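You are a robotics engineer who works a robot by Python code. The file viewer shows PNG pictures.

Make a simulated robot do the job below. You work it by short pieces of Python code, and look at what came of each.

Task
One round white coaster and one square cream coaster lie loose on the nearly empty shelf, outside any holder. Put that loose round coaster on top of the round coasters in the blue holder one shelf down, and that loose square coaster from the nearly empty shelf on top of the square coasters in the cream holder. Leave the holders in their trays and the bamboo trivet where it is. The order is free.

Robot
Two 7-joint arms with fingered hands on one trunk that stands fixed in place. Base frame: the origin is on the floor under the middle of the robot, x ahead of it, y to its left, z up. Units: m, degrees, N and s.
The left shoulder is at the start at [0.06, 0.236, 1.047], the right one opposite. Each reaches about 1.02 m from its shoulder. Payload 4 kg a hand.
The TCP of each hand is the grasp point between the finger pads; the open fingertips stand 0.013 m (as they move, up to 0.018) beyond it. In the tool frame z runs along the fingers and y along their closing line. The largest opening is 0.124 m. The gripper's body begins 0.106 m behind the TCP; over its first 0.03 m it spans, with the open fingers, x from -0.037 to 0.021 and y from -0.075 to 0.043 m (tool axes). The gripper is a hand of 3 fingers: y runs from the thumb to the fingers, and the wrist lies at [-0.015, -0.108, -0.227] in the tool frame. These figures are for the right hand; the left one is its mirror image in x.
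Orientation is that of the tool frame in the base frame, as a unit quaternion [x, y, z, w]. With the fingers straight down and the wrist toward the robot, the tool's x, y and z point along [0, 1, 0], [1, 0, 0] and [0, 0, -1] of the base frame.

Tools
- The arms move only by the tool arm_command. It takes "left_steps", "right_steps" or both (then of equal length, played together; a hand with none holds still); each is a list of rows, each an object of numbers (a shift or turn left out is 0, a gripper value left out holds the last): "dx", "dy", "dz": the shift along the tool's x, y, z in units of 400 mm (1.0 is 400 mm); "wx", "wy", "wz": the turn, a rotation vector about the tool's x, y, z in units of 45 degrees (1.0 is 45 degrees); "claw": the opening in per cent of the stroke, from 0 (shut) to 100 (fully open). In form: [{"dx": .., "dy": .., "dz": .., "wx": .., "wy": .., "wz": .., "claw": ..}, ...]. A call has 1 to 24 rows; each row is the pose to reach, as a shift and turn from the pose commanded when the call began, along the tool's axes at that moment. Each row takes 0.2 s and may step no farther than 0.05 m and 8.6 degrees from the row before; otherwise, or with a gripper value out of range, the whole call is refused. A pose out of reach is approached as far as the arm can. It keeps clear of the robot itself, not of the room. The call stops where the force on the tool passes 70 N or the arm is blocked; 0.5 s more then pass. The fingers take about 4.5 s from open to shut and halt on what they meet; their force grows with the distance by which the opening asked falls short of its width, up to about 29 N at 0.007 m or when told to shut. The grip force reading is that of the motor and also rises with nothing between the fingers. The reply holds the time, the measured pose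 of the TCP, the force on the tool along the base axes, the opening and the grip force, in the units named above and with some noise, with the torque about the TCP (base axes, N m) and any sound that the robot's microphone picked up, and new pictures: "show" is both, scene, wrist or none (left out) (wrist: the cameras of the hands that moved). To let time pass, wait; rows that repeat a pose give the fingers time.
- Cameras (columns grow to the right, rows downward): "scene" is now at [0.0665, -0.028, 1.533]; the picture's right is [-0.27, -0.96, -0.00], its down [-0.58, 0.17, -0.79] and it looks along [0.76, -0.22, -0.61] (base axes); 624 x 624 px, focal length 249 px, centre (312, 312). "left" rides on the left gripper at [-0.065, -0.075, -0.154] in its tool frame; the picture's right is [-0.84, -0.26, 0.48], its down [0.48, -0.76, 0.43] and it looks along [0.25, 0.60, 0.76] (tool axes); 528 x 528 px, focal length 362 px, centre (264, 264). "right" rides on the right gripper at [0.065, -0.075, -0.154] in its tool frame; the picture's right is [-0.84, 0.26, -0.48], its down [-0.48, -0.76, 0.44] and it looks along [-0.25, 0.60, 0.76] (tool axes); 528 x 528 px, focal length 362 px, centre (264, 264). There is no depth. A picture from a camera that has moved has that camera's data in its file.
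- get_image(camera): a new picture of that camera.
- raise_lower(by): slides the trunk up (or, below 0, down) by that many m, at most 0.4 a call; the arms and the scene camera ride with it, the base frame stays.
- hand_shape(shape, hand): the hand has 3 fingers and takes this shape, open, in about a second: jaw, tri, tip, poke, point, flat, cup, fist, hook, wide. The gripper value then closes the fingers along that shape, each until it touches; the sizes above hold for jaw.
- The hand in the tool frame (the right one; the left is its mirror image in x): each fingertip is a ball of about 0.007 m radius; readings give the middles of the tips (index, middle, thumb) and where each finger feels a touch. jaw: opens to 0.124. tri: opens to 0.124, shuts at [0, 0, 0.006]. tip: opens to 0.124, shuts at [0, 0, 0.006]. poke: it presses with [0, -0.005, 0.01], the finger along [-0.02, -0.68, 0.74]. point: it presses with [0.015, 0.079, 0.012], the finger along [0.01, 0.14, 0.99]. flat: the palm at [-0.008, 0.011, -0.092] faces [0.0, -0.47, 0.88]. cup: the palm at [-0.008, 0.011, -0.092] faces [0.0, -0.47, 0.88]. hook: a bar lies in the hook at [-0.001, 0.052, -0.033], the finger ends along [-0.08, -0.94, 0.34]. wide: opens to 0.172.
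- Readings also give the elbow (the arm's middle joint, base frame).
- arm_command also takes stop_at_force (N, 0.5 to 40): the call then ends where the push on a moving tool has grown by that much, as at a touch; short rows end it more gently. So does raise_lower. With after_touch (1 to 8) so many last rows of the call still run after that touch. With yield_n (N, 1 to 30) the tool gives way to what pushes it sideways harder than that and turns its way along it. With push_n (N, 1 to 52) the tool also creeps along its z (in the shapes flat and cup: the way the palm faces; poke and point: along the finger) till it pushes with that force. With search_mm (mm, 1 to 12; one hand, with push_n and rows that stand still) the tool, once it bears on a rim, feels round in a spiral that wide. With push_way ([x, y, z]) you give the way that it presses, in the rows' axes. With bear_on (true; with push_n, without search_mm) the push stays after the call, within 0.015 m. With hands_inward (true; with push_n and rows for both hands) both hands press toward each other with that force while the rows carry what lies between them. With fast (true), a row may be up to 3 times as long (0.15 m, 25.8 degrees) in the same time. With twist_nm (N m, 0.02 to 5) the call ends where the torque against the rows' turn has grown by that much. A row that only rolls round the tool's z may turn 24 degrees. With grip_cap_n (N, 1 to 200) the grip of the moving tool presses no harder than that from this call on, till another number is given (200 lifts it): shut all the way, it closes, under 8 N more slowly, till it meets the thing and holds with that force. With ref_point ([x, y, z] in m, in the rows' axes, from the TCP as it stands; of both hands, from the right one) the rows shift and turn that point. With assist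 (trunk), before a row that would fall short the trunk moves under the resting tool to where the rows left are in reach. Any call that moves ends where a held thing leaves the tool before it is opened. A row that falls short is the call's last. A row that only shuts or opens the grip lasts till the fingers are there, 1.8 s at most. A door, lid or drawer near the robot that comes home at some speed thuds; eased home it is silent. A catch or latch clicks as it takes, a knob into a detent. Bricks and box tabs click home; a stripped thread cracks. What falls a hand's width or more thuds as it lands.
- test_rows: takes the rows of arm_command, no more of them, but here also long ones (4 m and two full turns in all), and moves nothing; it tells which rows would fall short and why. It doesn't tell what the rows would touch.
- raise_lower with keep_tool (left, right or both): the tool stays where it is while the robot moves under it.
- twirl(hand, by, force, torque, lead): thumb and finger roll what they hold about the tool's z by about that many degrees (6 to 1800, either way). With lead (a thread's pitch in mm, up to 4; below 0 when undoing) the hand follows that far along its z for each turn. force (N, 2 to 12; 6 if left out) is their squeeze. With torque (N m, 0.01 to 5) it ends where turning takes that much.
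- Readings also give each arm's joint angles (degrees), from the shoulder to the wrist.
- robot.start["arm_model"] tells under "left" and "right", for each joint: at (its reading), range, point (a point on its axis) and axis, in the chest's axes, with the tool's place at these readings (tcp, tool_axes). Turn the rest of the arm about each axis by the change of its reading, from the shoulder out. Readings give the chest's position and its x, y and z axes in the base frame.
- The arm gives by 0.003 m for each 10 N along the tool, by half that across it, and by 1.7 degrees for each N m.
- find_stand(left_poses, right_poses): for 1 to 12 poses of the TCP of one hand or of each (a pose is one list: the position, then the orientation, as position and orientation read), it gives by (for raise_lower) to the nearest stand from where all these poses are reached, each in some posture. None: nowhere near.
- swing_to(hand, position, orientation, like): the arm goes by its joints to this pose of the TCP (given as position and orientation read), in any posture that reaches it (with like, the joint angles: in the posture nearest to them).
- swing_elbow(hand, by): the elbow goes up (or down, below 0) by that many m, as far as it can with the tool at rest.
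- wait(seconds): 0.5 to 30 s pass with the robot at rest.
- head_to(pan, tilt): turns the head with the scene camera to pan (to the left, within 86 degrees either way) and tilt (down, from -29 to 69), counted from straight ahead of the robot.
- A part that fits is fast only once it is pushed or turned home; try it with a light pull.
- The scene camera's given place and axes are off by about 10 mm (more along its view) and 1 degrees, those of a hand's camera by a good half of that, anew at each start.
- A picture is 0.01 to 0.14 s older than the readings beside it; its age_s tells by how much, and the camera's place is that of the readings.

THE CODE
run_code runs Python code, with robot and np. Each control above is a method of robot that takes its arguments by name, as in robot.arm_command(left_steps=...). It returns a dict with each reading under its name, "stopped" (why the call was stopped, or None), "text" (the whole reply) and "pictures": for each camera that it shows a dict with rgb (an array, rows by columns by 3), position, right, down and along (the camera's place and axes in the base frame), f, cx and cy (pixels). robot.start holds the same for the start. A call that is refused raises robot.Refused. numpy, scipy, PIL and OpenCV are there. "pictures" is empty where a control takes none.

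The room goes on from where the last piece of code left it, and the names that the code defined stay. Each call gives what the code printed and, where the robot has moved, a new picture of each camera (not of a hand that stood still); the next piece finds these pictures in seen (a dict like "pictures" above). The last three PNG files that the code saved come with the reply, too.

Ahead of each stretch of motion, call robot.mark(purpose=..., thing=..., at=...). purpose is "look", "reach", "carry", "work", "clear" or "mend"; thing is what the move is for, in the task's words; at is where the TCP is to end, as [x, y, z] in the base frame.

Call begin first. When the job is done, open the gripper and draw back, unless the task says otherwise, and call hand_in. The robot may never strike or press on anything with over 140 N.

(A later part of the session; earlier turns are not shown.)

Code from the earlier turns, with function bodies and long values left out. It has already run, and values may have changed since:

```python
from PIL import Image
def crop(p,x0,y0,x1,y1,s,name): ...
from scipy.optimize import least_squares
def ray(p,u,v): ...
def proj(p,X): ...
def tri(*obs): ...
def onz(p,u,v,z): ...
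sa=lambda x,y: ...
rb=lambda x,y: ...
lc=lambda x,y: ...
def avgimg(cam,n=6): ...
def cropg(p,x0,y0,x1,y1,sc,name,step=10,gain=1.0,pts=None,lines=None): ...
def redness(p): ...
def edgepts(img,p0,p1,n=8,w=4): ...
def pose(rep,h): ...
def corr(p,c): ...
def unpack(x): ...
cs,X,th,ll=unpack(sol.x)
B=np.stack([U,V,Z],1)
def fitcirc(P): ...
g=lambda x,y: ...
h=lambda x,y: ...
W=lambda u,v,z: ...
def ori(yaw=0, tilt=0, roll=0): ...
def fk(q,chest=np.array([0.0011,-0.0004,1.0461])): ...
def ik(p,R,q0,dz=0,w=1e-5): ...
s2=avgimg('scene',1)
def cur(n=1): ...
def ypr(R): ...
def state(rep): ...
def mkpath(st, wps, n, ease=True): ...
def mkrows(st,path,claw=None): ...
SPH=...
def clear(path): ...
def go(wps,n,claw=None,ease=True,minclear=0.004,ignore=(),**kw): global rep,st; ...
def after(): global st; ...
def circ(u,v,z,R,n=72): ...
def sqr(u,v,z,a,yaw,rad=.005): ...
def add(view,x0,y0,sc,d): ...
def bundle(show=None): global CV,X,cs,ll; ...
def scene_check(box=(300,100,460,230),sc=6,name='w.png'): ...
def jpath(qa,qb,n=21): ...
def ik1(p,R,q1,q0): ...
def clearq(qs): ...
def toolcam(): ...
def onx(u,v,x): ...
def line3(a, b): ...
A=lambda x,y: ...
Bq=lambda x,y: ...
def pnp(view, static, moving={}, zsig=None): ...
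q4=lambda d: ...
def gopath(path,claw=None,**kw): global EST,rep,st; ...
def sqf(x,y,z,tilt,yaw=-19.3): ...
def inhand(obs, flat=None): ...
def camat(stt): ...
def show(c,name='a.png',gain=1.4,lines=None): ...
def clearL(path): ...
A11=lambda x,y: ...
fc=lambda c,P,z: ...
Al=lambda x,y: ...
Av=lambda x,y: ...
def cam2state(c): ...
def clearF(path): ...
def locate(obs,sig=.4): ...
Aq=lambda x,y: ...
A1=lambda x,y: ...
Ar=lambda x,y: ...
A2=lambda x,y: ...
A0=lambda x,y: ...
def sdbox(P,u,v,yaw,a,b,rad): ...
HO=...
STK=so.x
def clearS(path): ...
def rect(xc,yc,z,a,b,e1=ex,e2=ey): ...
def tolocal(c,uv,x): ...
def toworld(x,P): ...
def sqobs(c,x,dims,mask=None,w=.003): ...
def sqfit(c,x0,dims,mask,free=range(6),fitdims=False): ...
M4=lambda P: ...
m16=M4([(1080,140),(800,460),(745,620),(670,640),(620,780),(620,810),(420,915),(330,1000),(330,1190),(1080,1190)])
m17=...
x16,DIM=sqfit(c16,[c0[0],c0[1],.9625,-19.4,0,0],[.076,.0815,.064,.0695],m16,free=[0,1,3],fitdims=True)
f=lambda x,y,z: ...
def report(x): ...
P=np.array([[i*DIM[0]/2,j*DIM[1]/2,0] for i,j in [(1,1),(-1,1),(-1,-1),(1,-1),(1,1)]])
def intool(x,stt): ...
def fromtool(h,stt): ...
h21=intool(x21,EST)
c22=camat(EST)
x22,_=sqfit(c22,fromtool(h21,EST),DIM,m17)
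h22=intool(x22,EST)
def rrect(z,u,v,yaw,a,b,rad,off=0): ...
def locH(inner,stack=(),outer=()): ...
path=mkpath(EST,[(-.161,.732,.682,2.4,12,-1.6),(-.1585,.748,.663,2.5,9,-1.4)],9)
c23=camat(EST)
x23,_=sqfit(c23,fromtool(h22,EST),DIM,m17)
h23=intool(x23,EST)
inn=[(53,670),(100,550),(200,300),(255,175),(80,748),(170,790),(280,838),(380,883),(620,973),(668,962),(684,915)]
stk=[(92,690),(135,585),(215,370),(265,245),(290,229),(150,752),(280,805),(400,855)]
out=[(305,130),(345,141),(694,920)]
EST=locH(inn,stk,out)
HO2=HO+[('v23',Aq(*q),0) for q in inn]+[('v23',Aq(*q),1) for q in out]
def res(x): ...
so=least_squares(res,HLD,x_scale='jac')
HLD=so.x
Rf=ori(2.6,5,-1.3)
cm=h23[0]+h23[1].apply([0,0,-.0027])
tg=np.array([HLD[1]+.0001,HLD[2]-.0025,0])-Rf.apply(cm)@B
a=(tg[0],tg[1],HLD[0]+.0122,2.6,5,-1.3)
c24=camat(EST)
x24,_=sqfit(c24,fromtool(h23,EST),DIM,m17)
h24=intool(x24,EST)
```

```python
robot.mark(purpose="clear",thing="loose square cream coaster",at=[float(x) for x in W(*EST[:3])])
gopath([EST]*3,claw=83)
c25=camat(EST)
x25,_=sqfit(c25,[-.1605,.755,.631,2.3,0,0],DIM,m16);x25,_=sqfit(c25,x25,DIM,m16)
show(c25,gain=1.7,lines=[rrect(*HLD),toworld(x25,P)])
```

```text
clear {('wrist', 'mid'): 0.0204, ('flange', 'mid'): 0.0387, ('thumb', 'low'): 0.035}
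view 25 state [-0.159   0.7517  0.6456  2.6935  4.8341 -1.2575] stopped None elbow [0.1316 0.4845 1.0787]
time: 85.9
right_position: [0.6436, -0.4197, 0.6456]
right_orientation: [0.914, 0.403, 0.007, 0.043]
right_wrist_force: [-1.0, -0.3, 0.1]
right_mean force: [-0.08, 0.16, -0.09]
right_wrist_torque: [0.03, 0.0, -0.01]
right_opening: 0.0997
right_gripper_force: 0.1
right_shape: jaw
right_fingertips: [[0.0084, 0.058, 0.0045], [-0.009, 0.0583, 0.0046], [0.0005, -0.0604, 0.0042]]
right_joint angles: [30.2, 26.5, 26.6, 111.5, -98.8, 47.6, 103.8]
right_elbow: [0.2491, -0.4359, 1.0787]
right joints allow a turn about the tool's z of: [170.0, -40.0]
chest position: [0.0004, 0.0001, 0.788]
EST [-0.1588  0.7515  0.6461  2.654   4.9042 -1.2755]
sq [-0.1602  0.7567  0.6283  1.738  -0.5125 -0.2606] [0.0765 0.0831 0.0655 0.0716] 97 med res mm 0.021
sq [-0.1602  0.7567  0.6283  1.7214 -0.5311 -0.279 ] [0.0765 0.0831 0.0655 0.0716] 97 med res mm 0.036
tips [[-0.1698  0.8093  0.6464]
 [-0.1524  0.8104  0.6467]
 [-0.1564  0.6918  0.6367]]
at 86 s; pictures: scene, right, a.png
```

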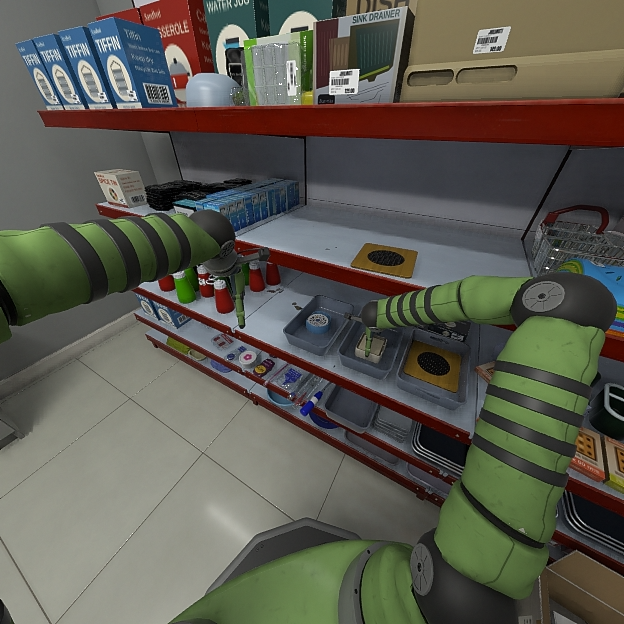

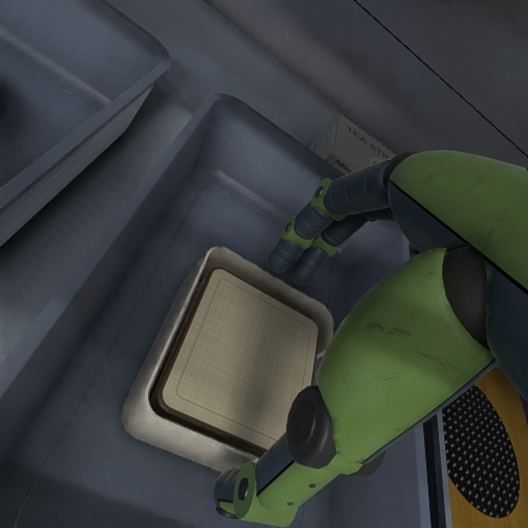

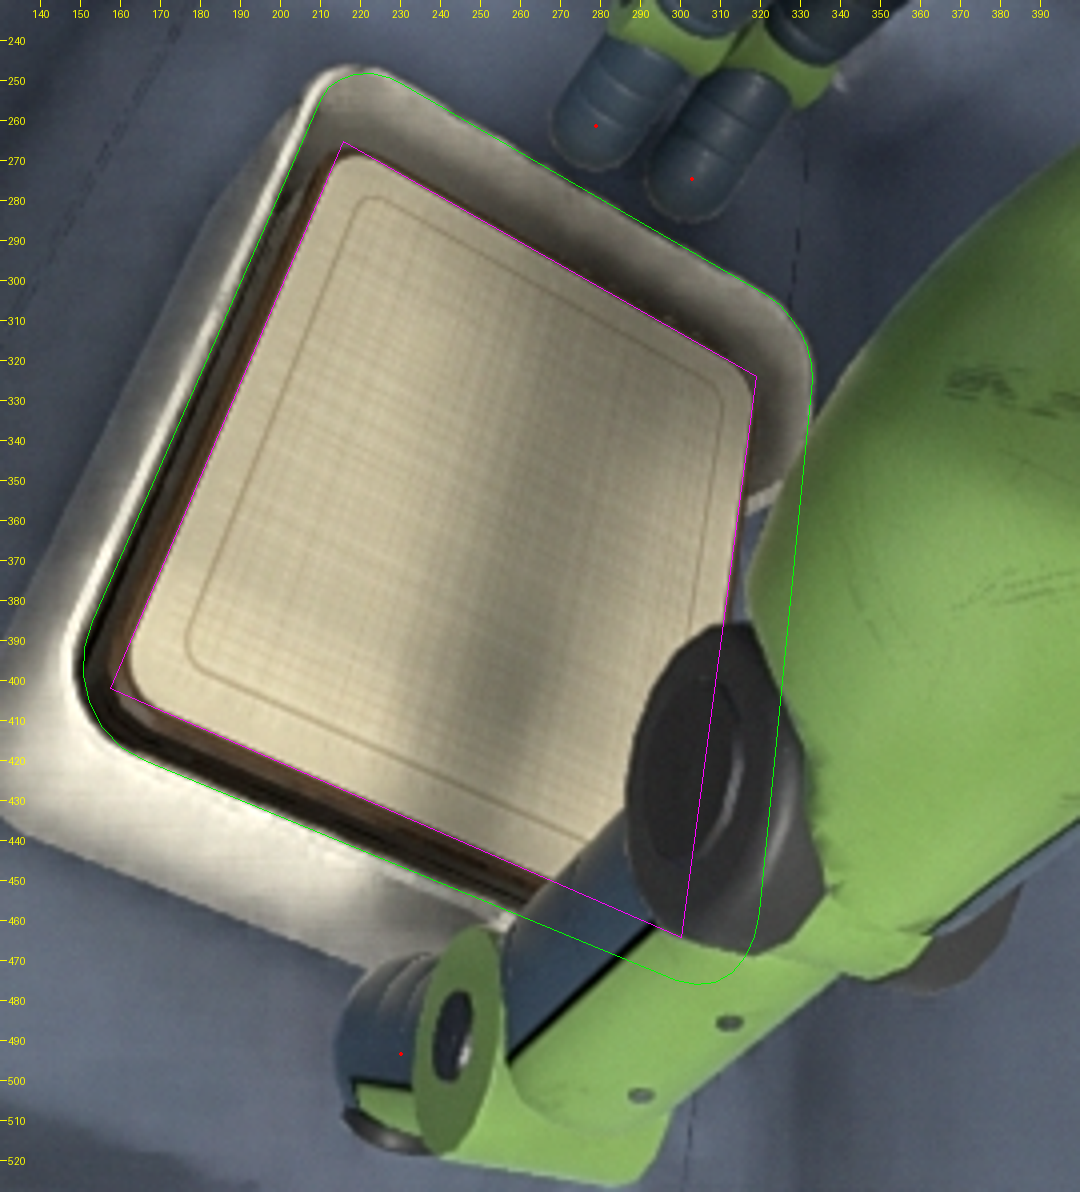

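```python
SPH['pip']=([0,.075,-.035],.018)
path=mkpath(EST,[(-.159,.746,.666,2.5,9,-1),(-.16,.70,.705,2,14,0),(-.16,.62,.735,0,13,0),(-.16,.55,.765,0,10,0)],13)
clearL(path);clearF(path)
robot.mark(purpose="clear",thing="loose square cream coaster",at=[float(x) for x in W(*path[-1,:3])])
gopath(path,claw=[83]*3+[100]*10)
sp=corr(robot.get_image(camera='scene')['pictures']['scene'],cs['s'])
a=Image.fromarray(s2['rgb']).crop((260,225,480,420)).resize((770,682),Image.BICUBIC);b=Image.fromarray(sp['rgb']).crop((260,225,480,420)).resize((770,682),Image.BICUBIC)
im=Image.new('RGB',(1540,682));im.paste(a,(0,0));im.paste(b,(770,0));im.save('cmp.png')
cropg(camat(EST),0,100,400,400,3,'a.png',gain=1.6,step=50)
```

```text
left clearance 0.143 q1 [30. 30. 29. 28. 27. 26. 24. 23. 21. 20. 19. 19. 18.] q2 [26. 25. 24. 21. 18. 16. 13. 11.  9.  7.  5.  4.  4.]
forearm-shelf 0.0221 forearm-square 0.0743 elbow [0.1713 0.3462 1.1596] [ 18.   4.  38. 133. -82.  62. 114.]
clear {('wrist', 'mid'): 0.0217, ('flange', 'mid'): 0.0288, ('thumb', 'low'): 0.0369}
view 26 state [-0.1602  0.5503  0.7653  0.18   10.0532 -0.3263] stopped None elbow [0.1697 0.3457 1.1611]
time: 89.0
right_position: [0.5021, -0.2763, 0.7653]
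right_orientation: [0.92, 0.382, 0.031, 0.082]
right_wrist_force: [0.3, -0.6, 0.5]
right_wrist_torque: [0.01, -0.02, 0.03]
right_opening: 0.1179
right_gripper_force: 0.1
right_shape: jaw
right_fingertips: [[0.0079, 0.0693, 0.0056], [-0.0089, 0.0696, 0.0049], [-0.0001, -0.0687, 0.0019]]
right_joint angles: [16.5, 3.9, 36.4, 133.1, -82.0, 61.6, 113.8]
right_elbow: [0.1241, -0.3646, 1.1611]
right joints allow a turn about the tool's z of: [80.0, -50.0]
chest position: [0.0001, 0.0003, 0.788]
EST [-0.1601  0.5501  0.7651  0.063  10.0186 -0.1142]
at 89 s; pictures: scene, right, cmp.png, a.png
```

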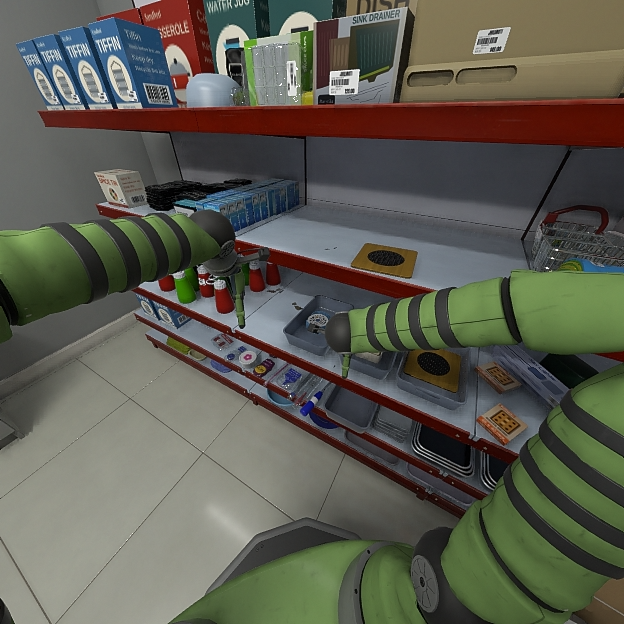

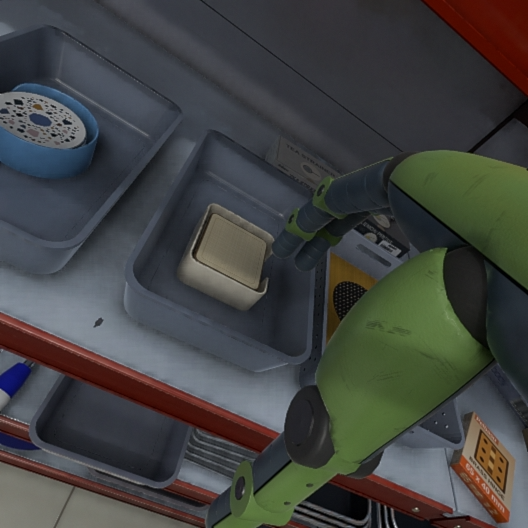

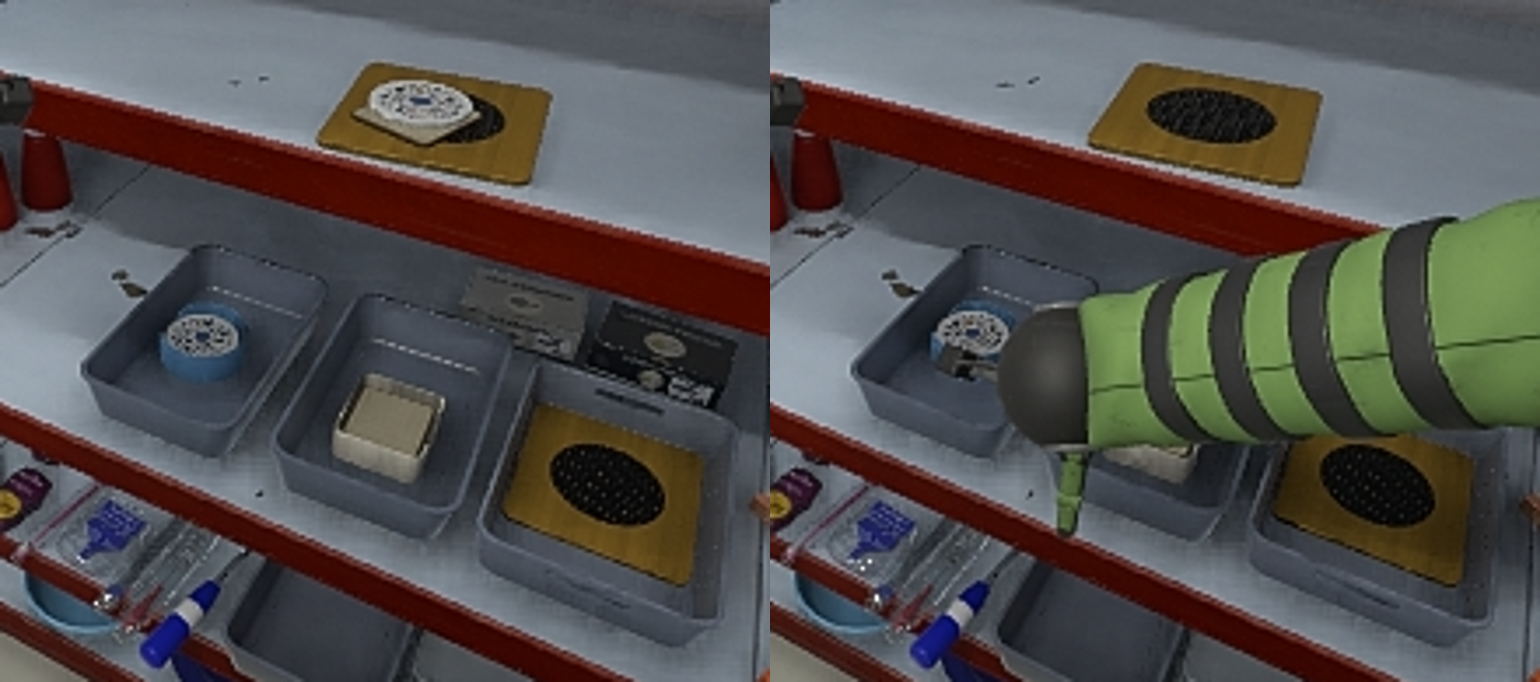

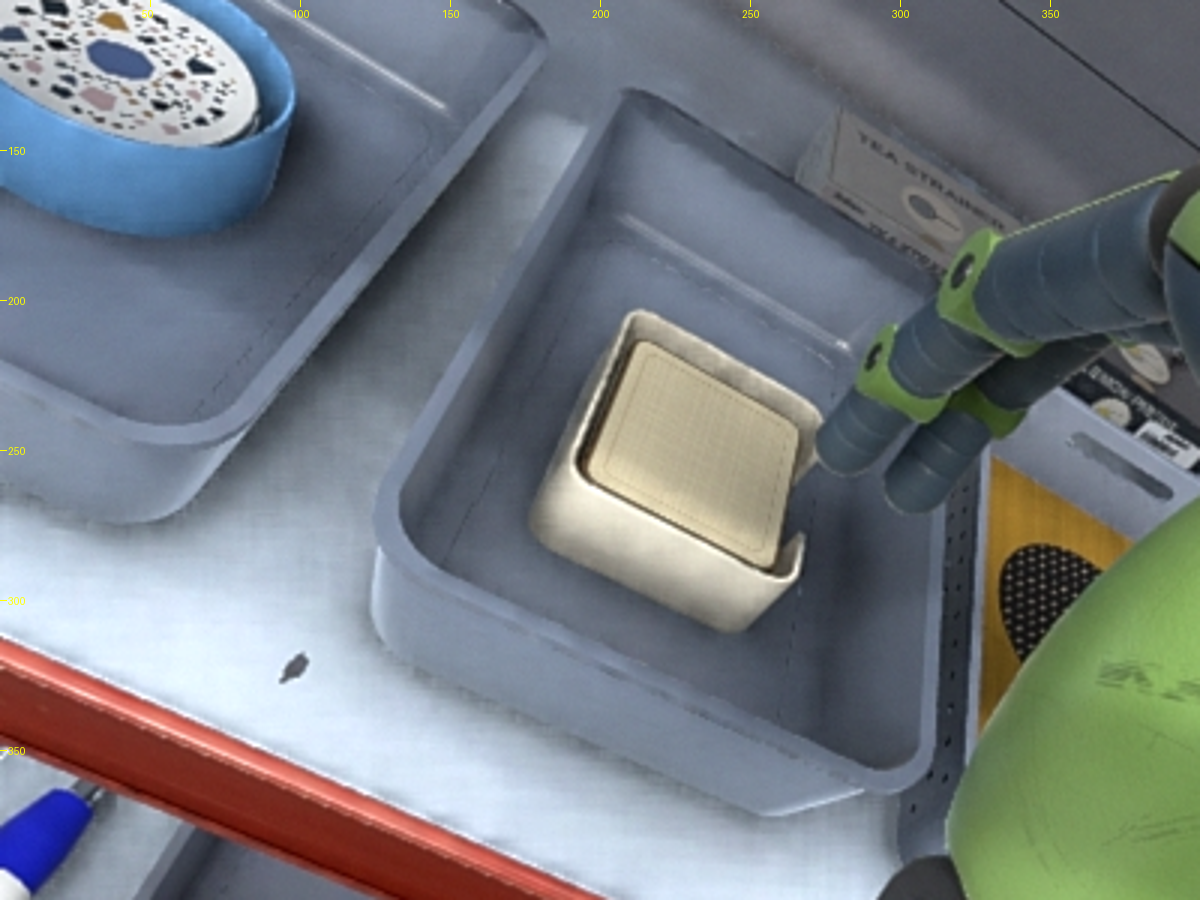

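Request:
hand_in()

```text
Handed in.
```

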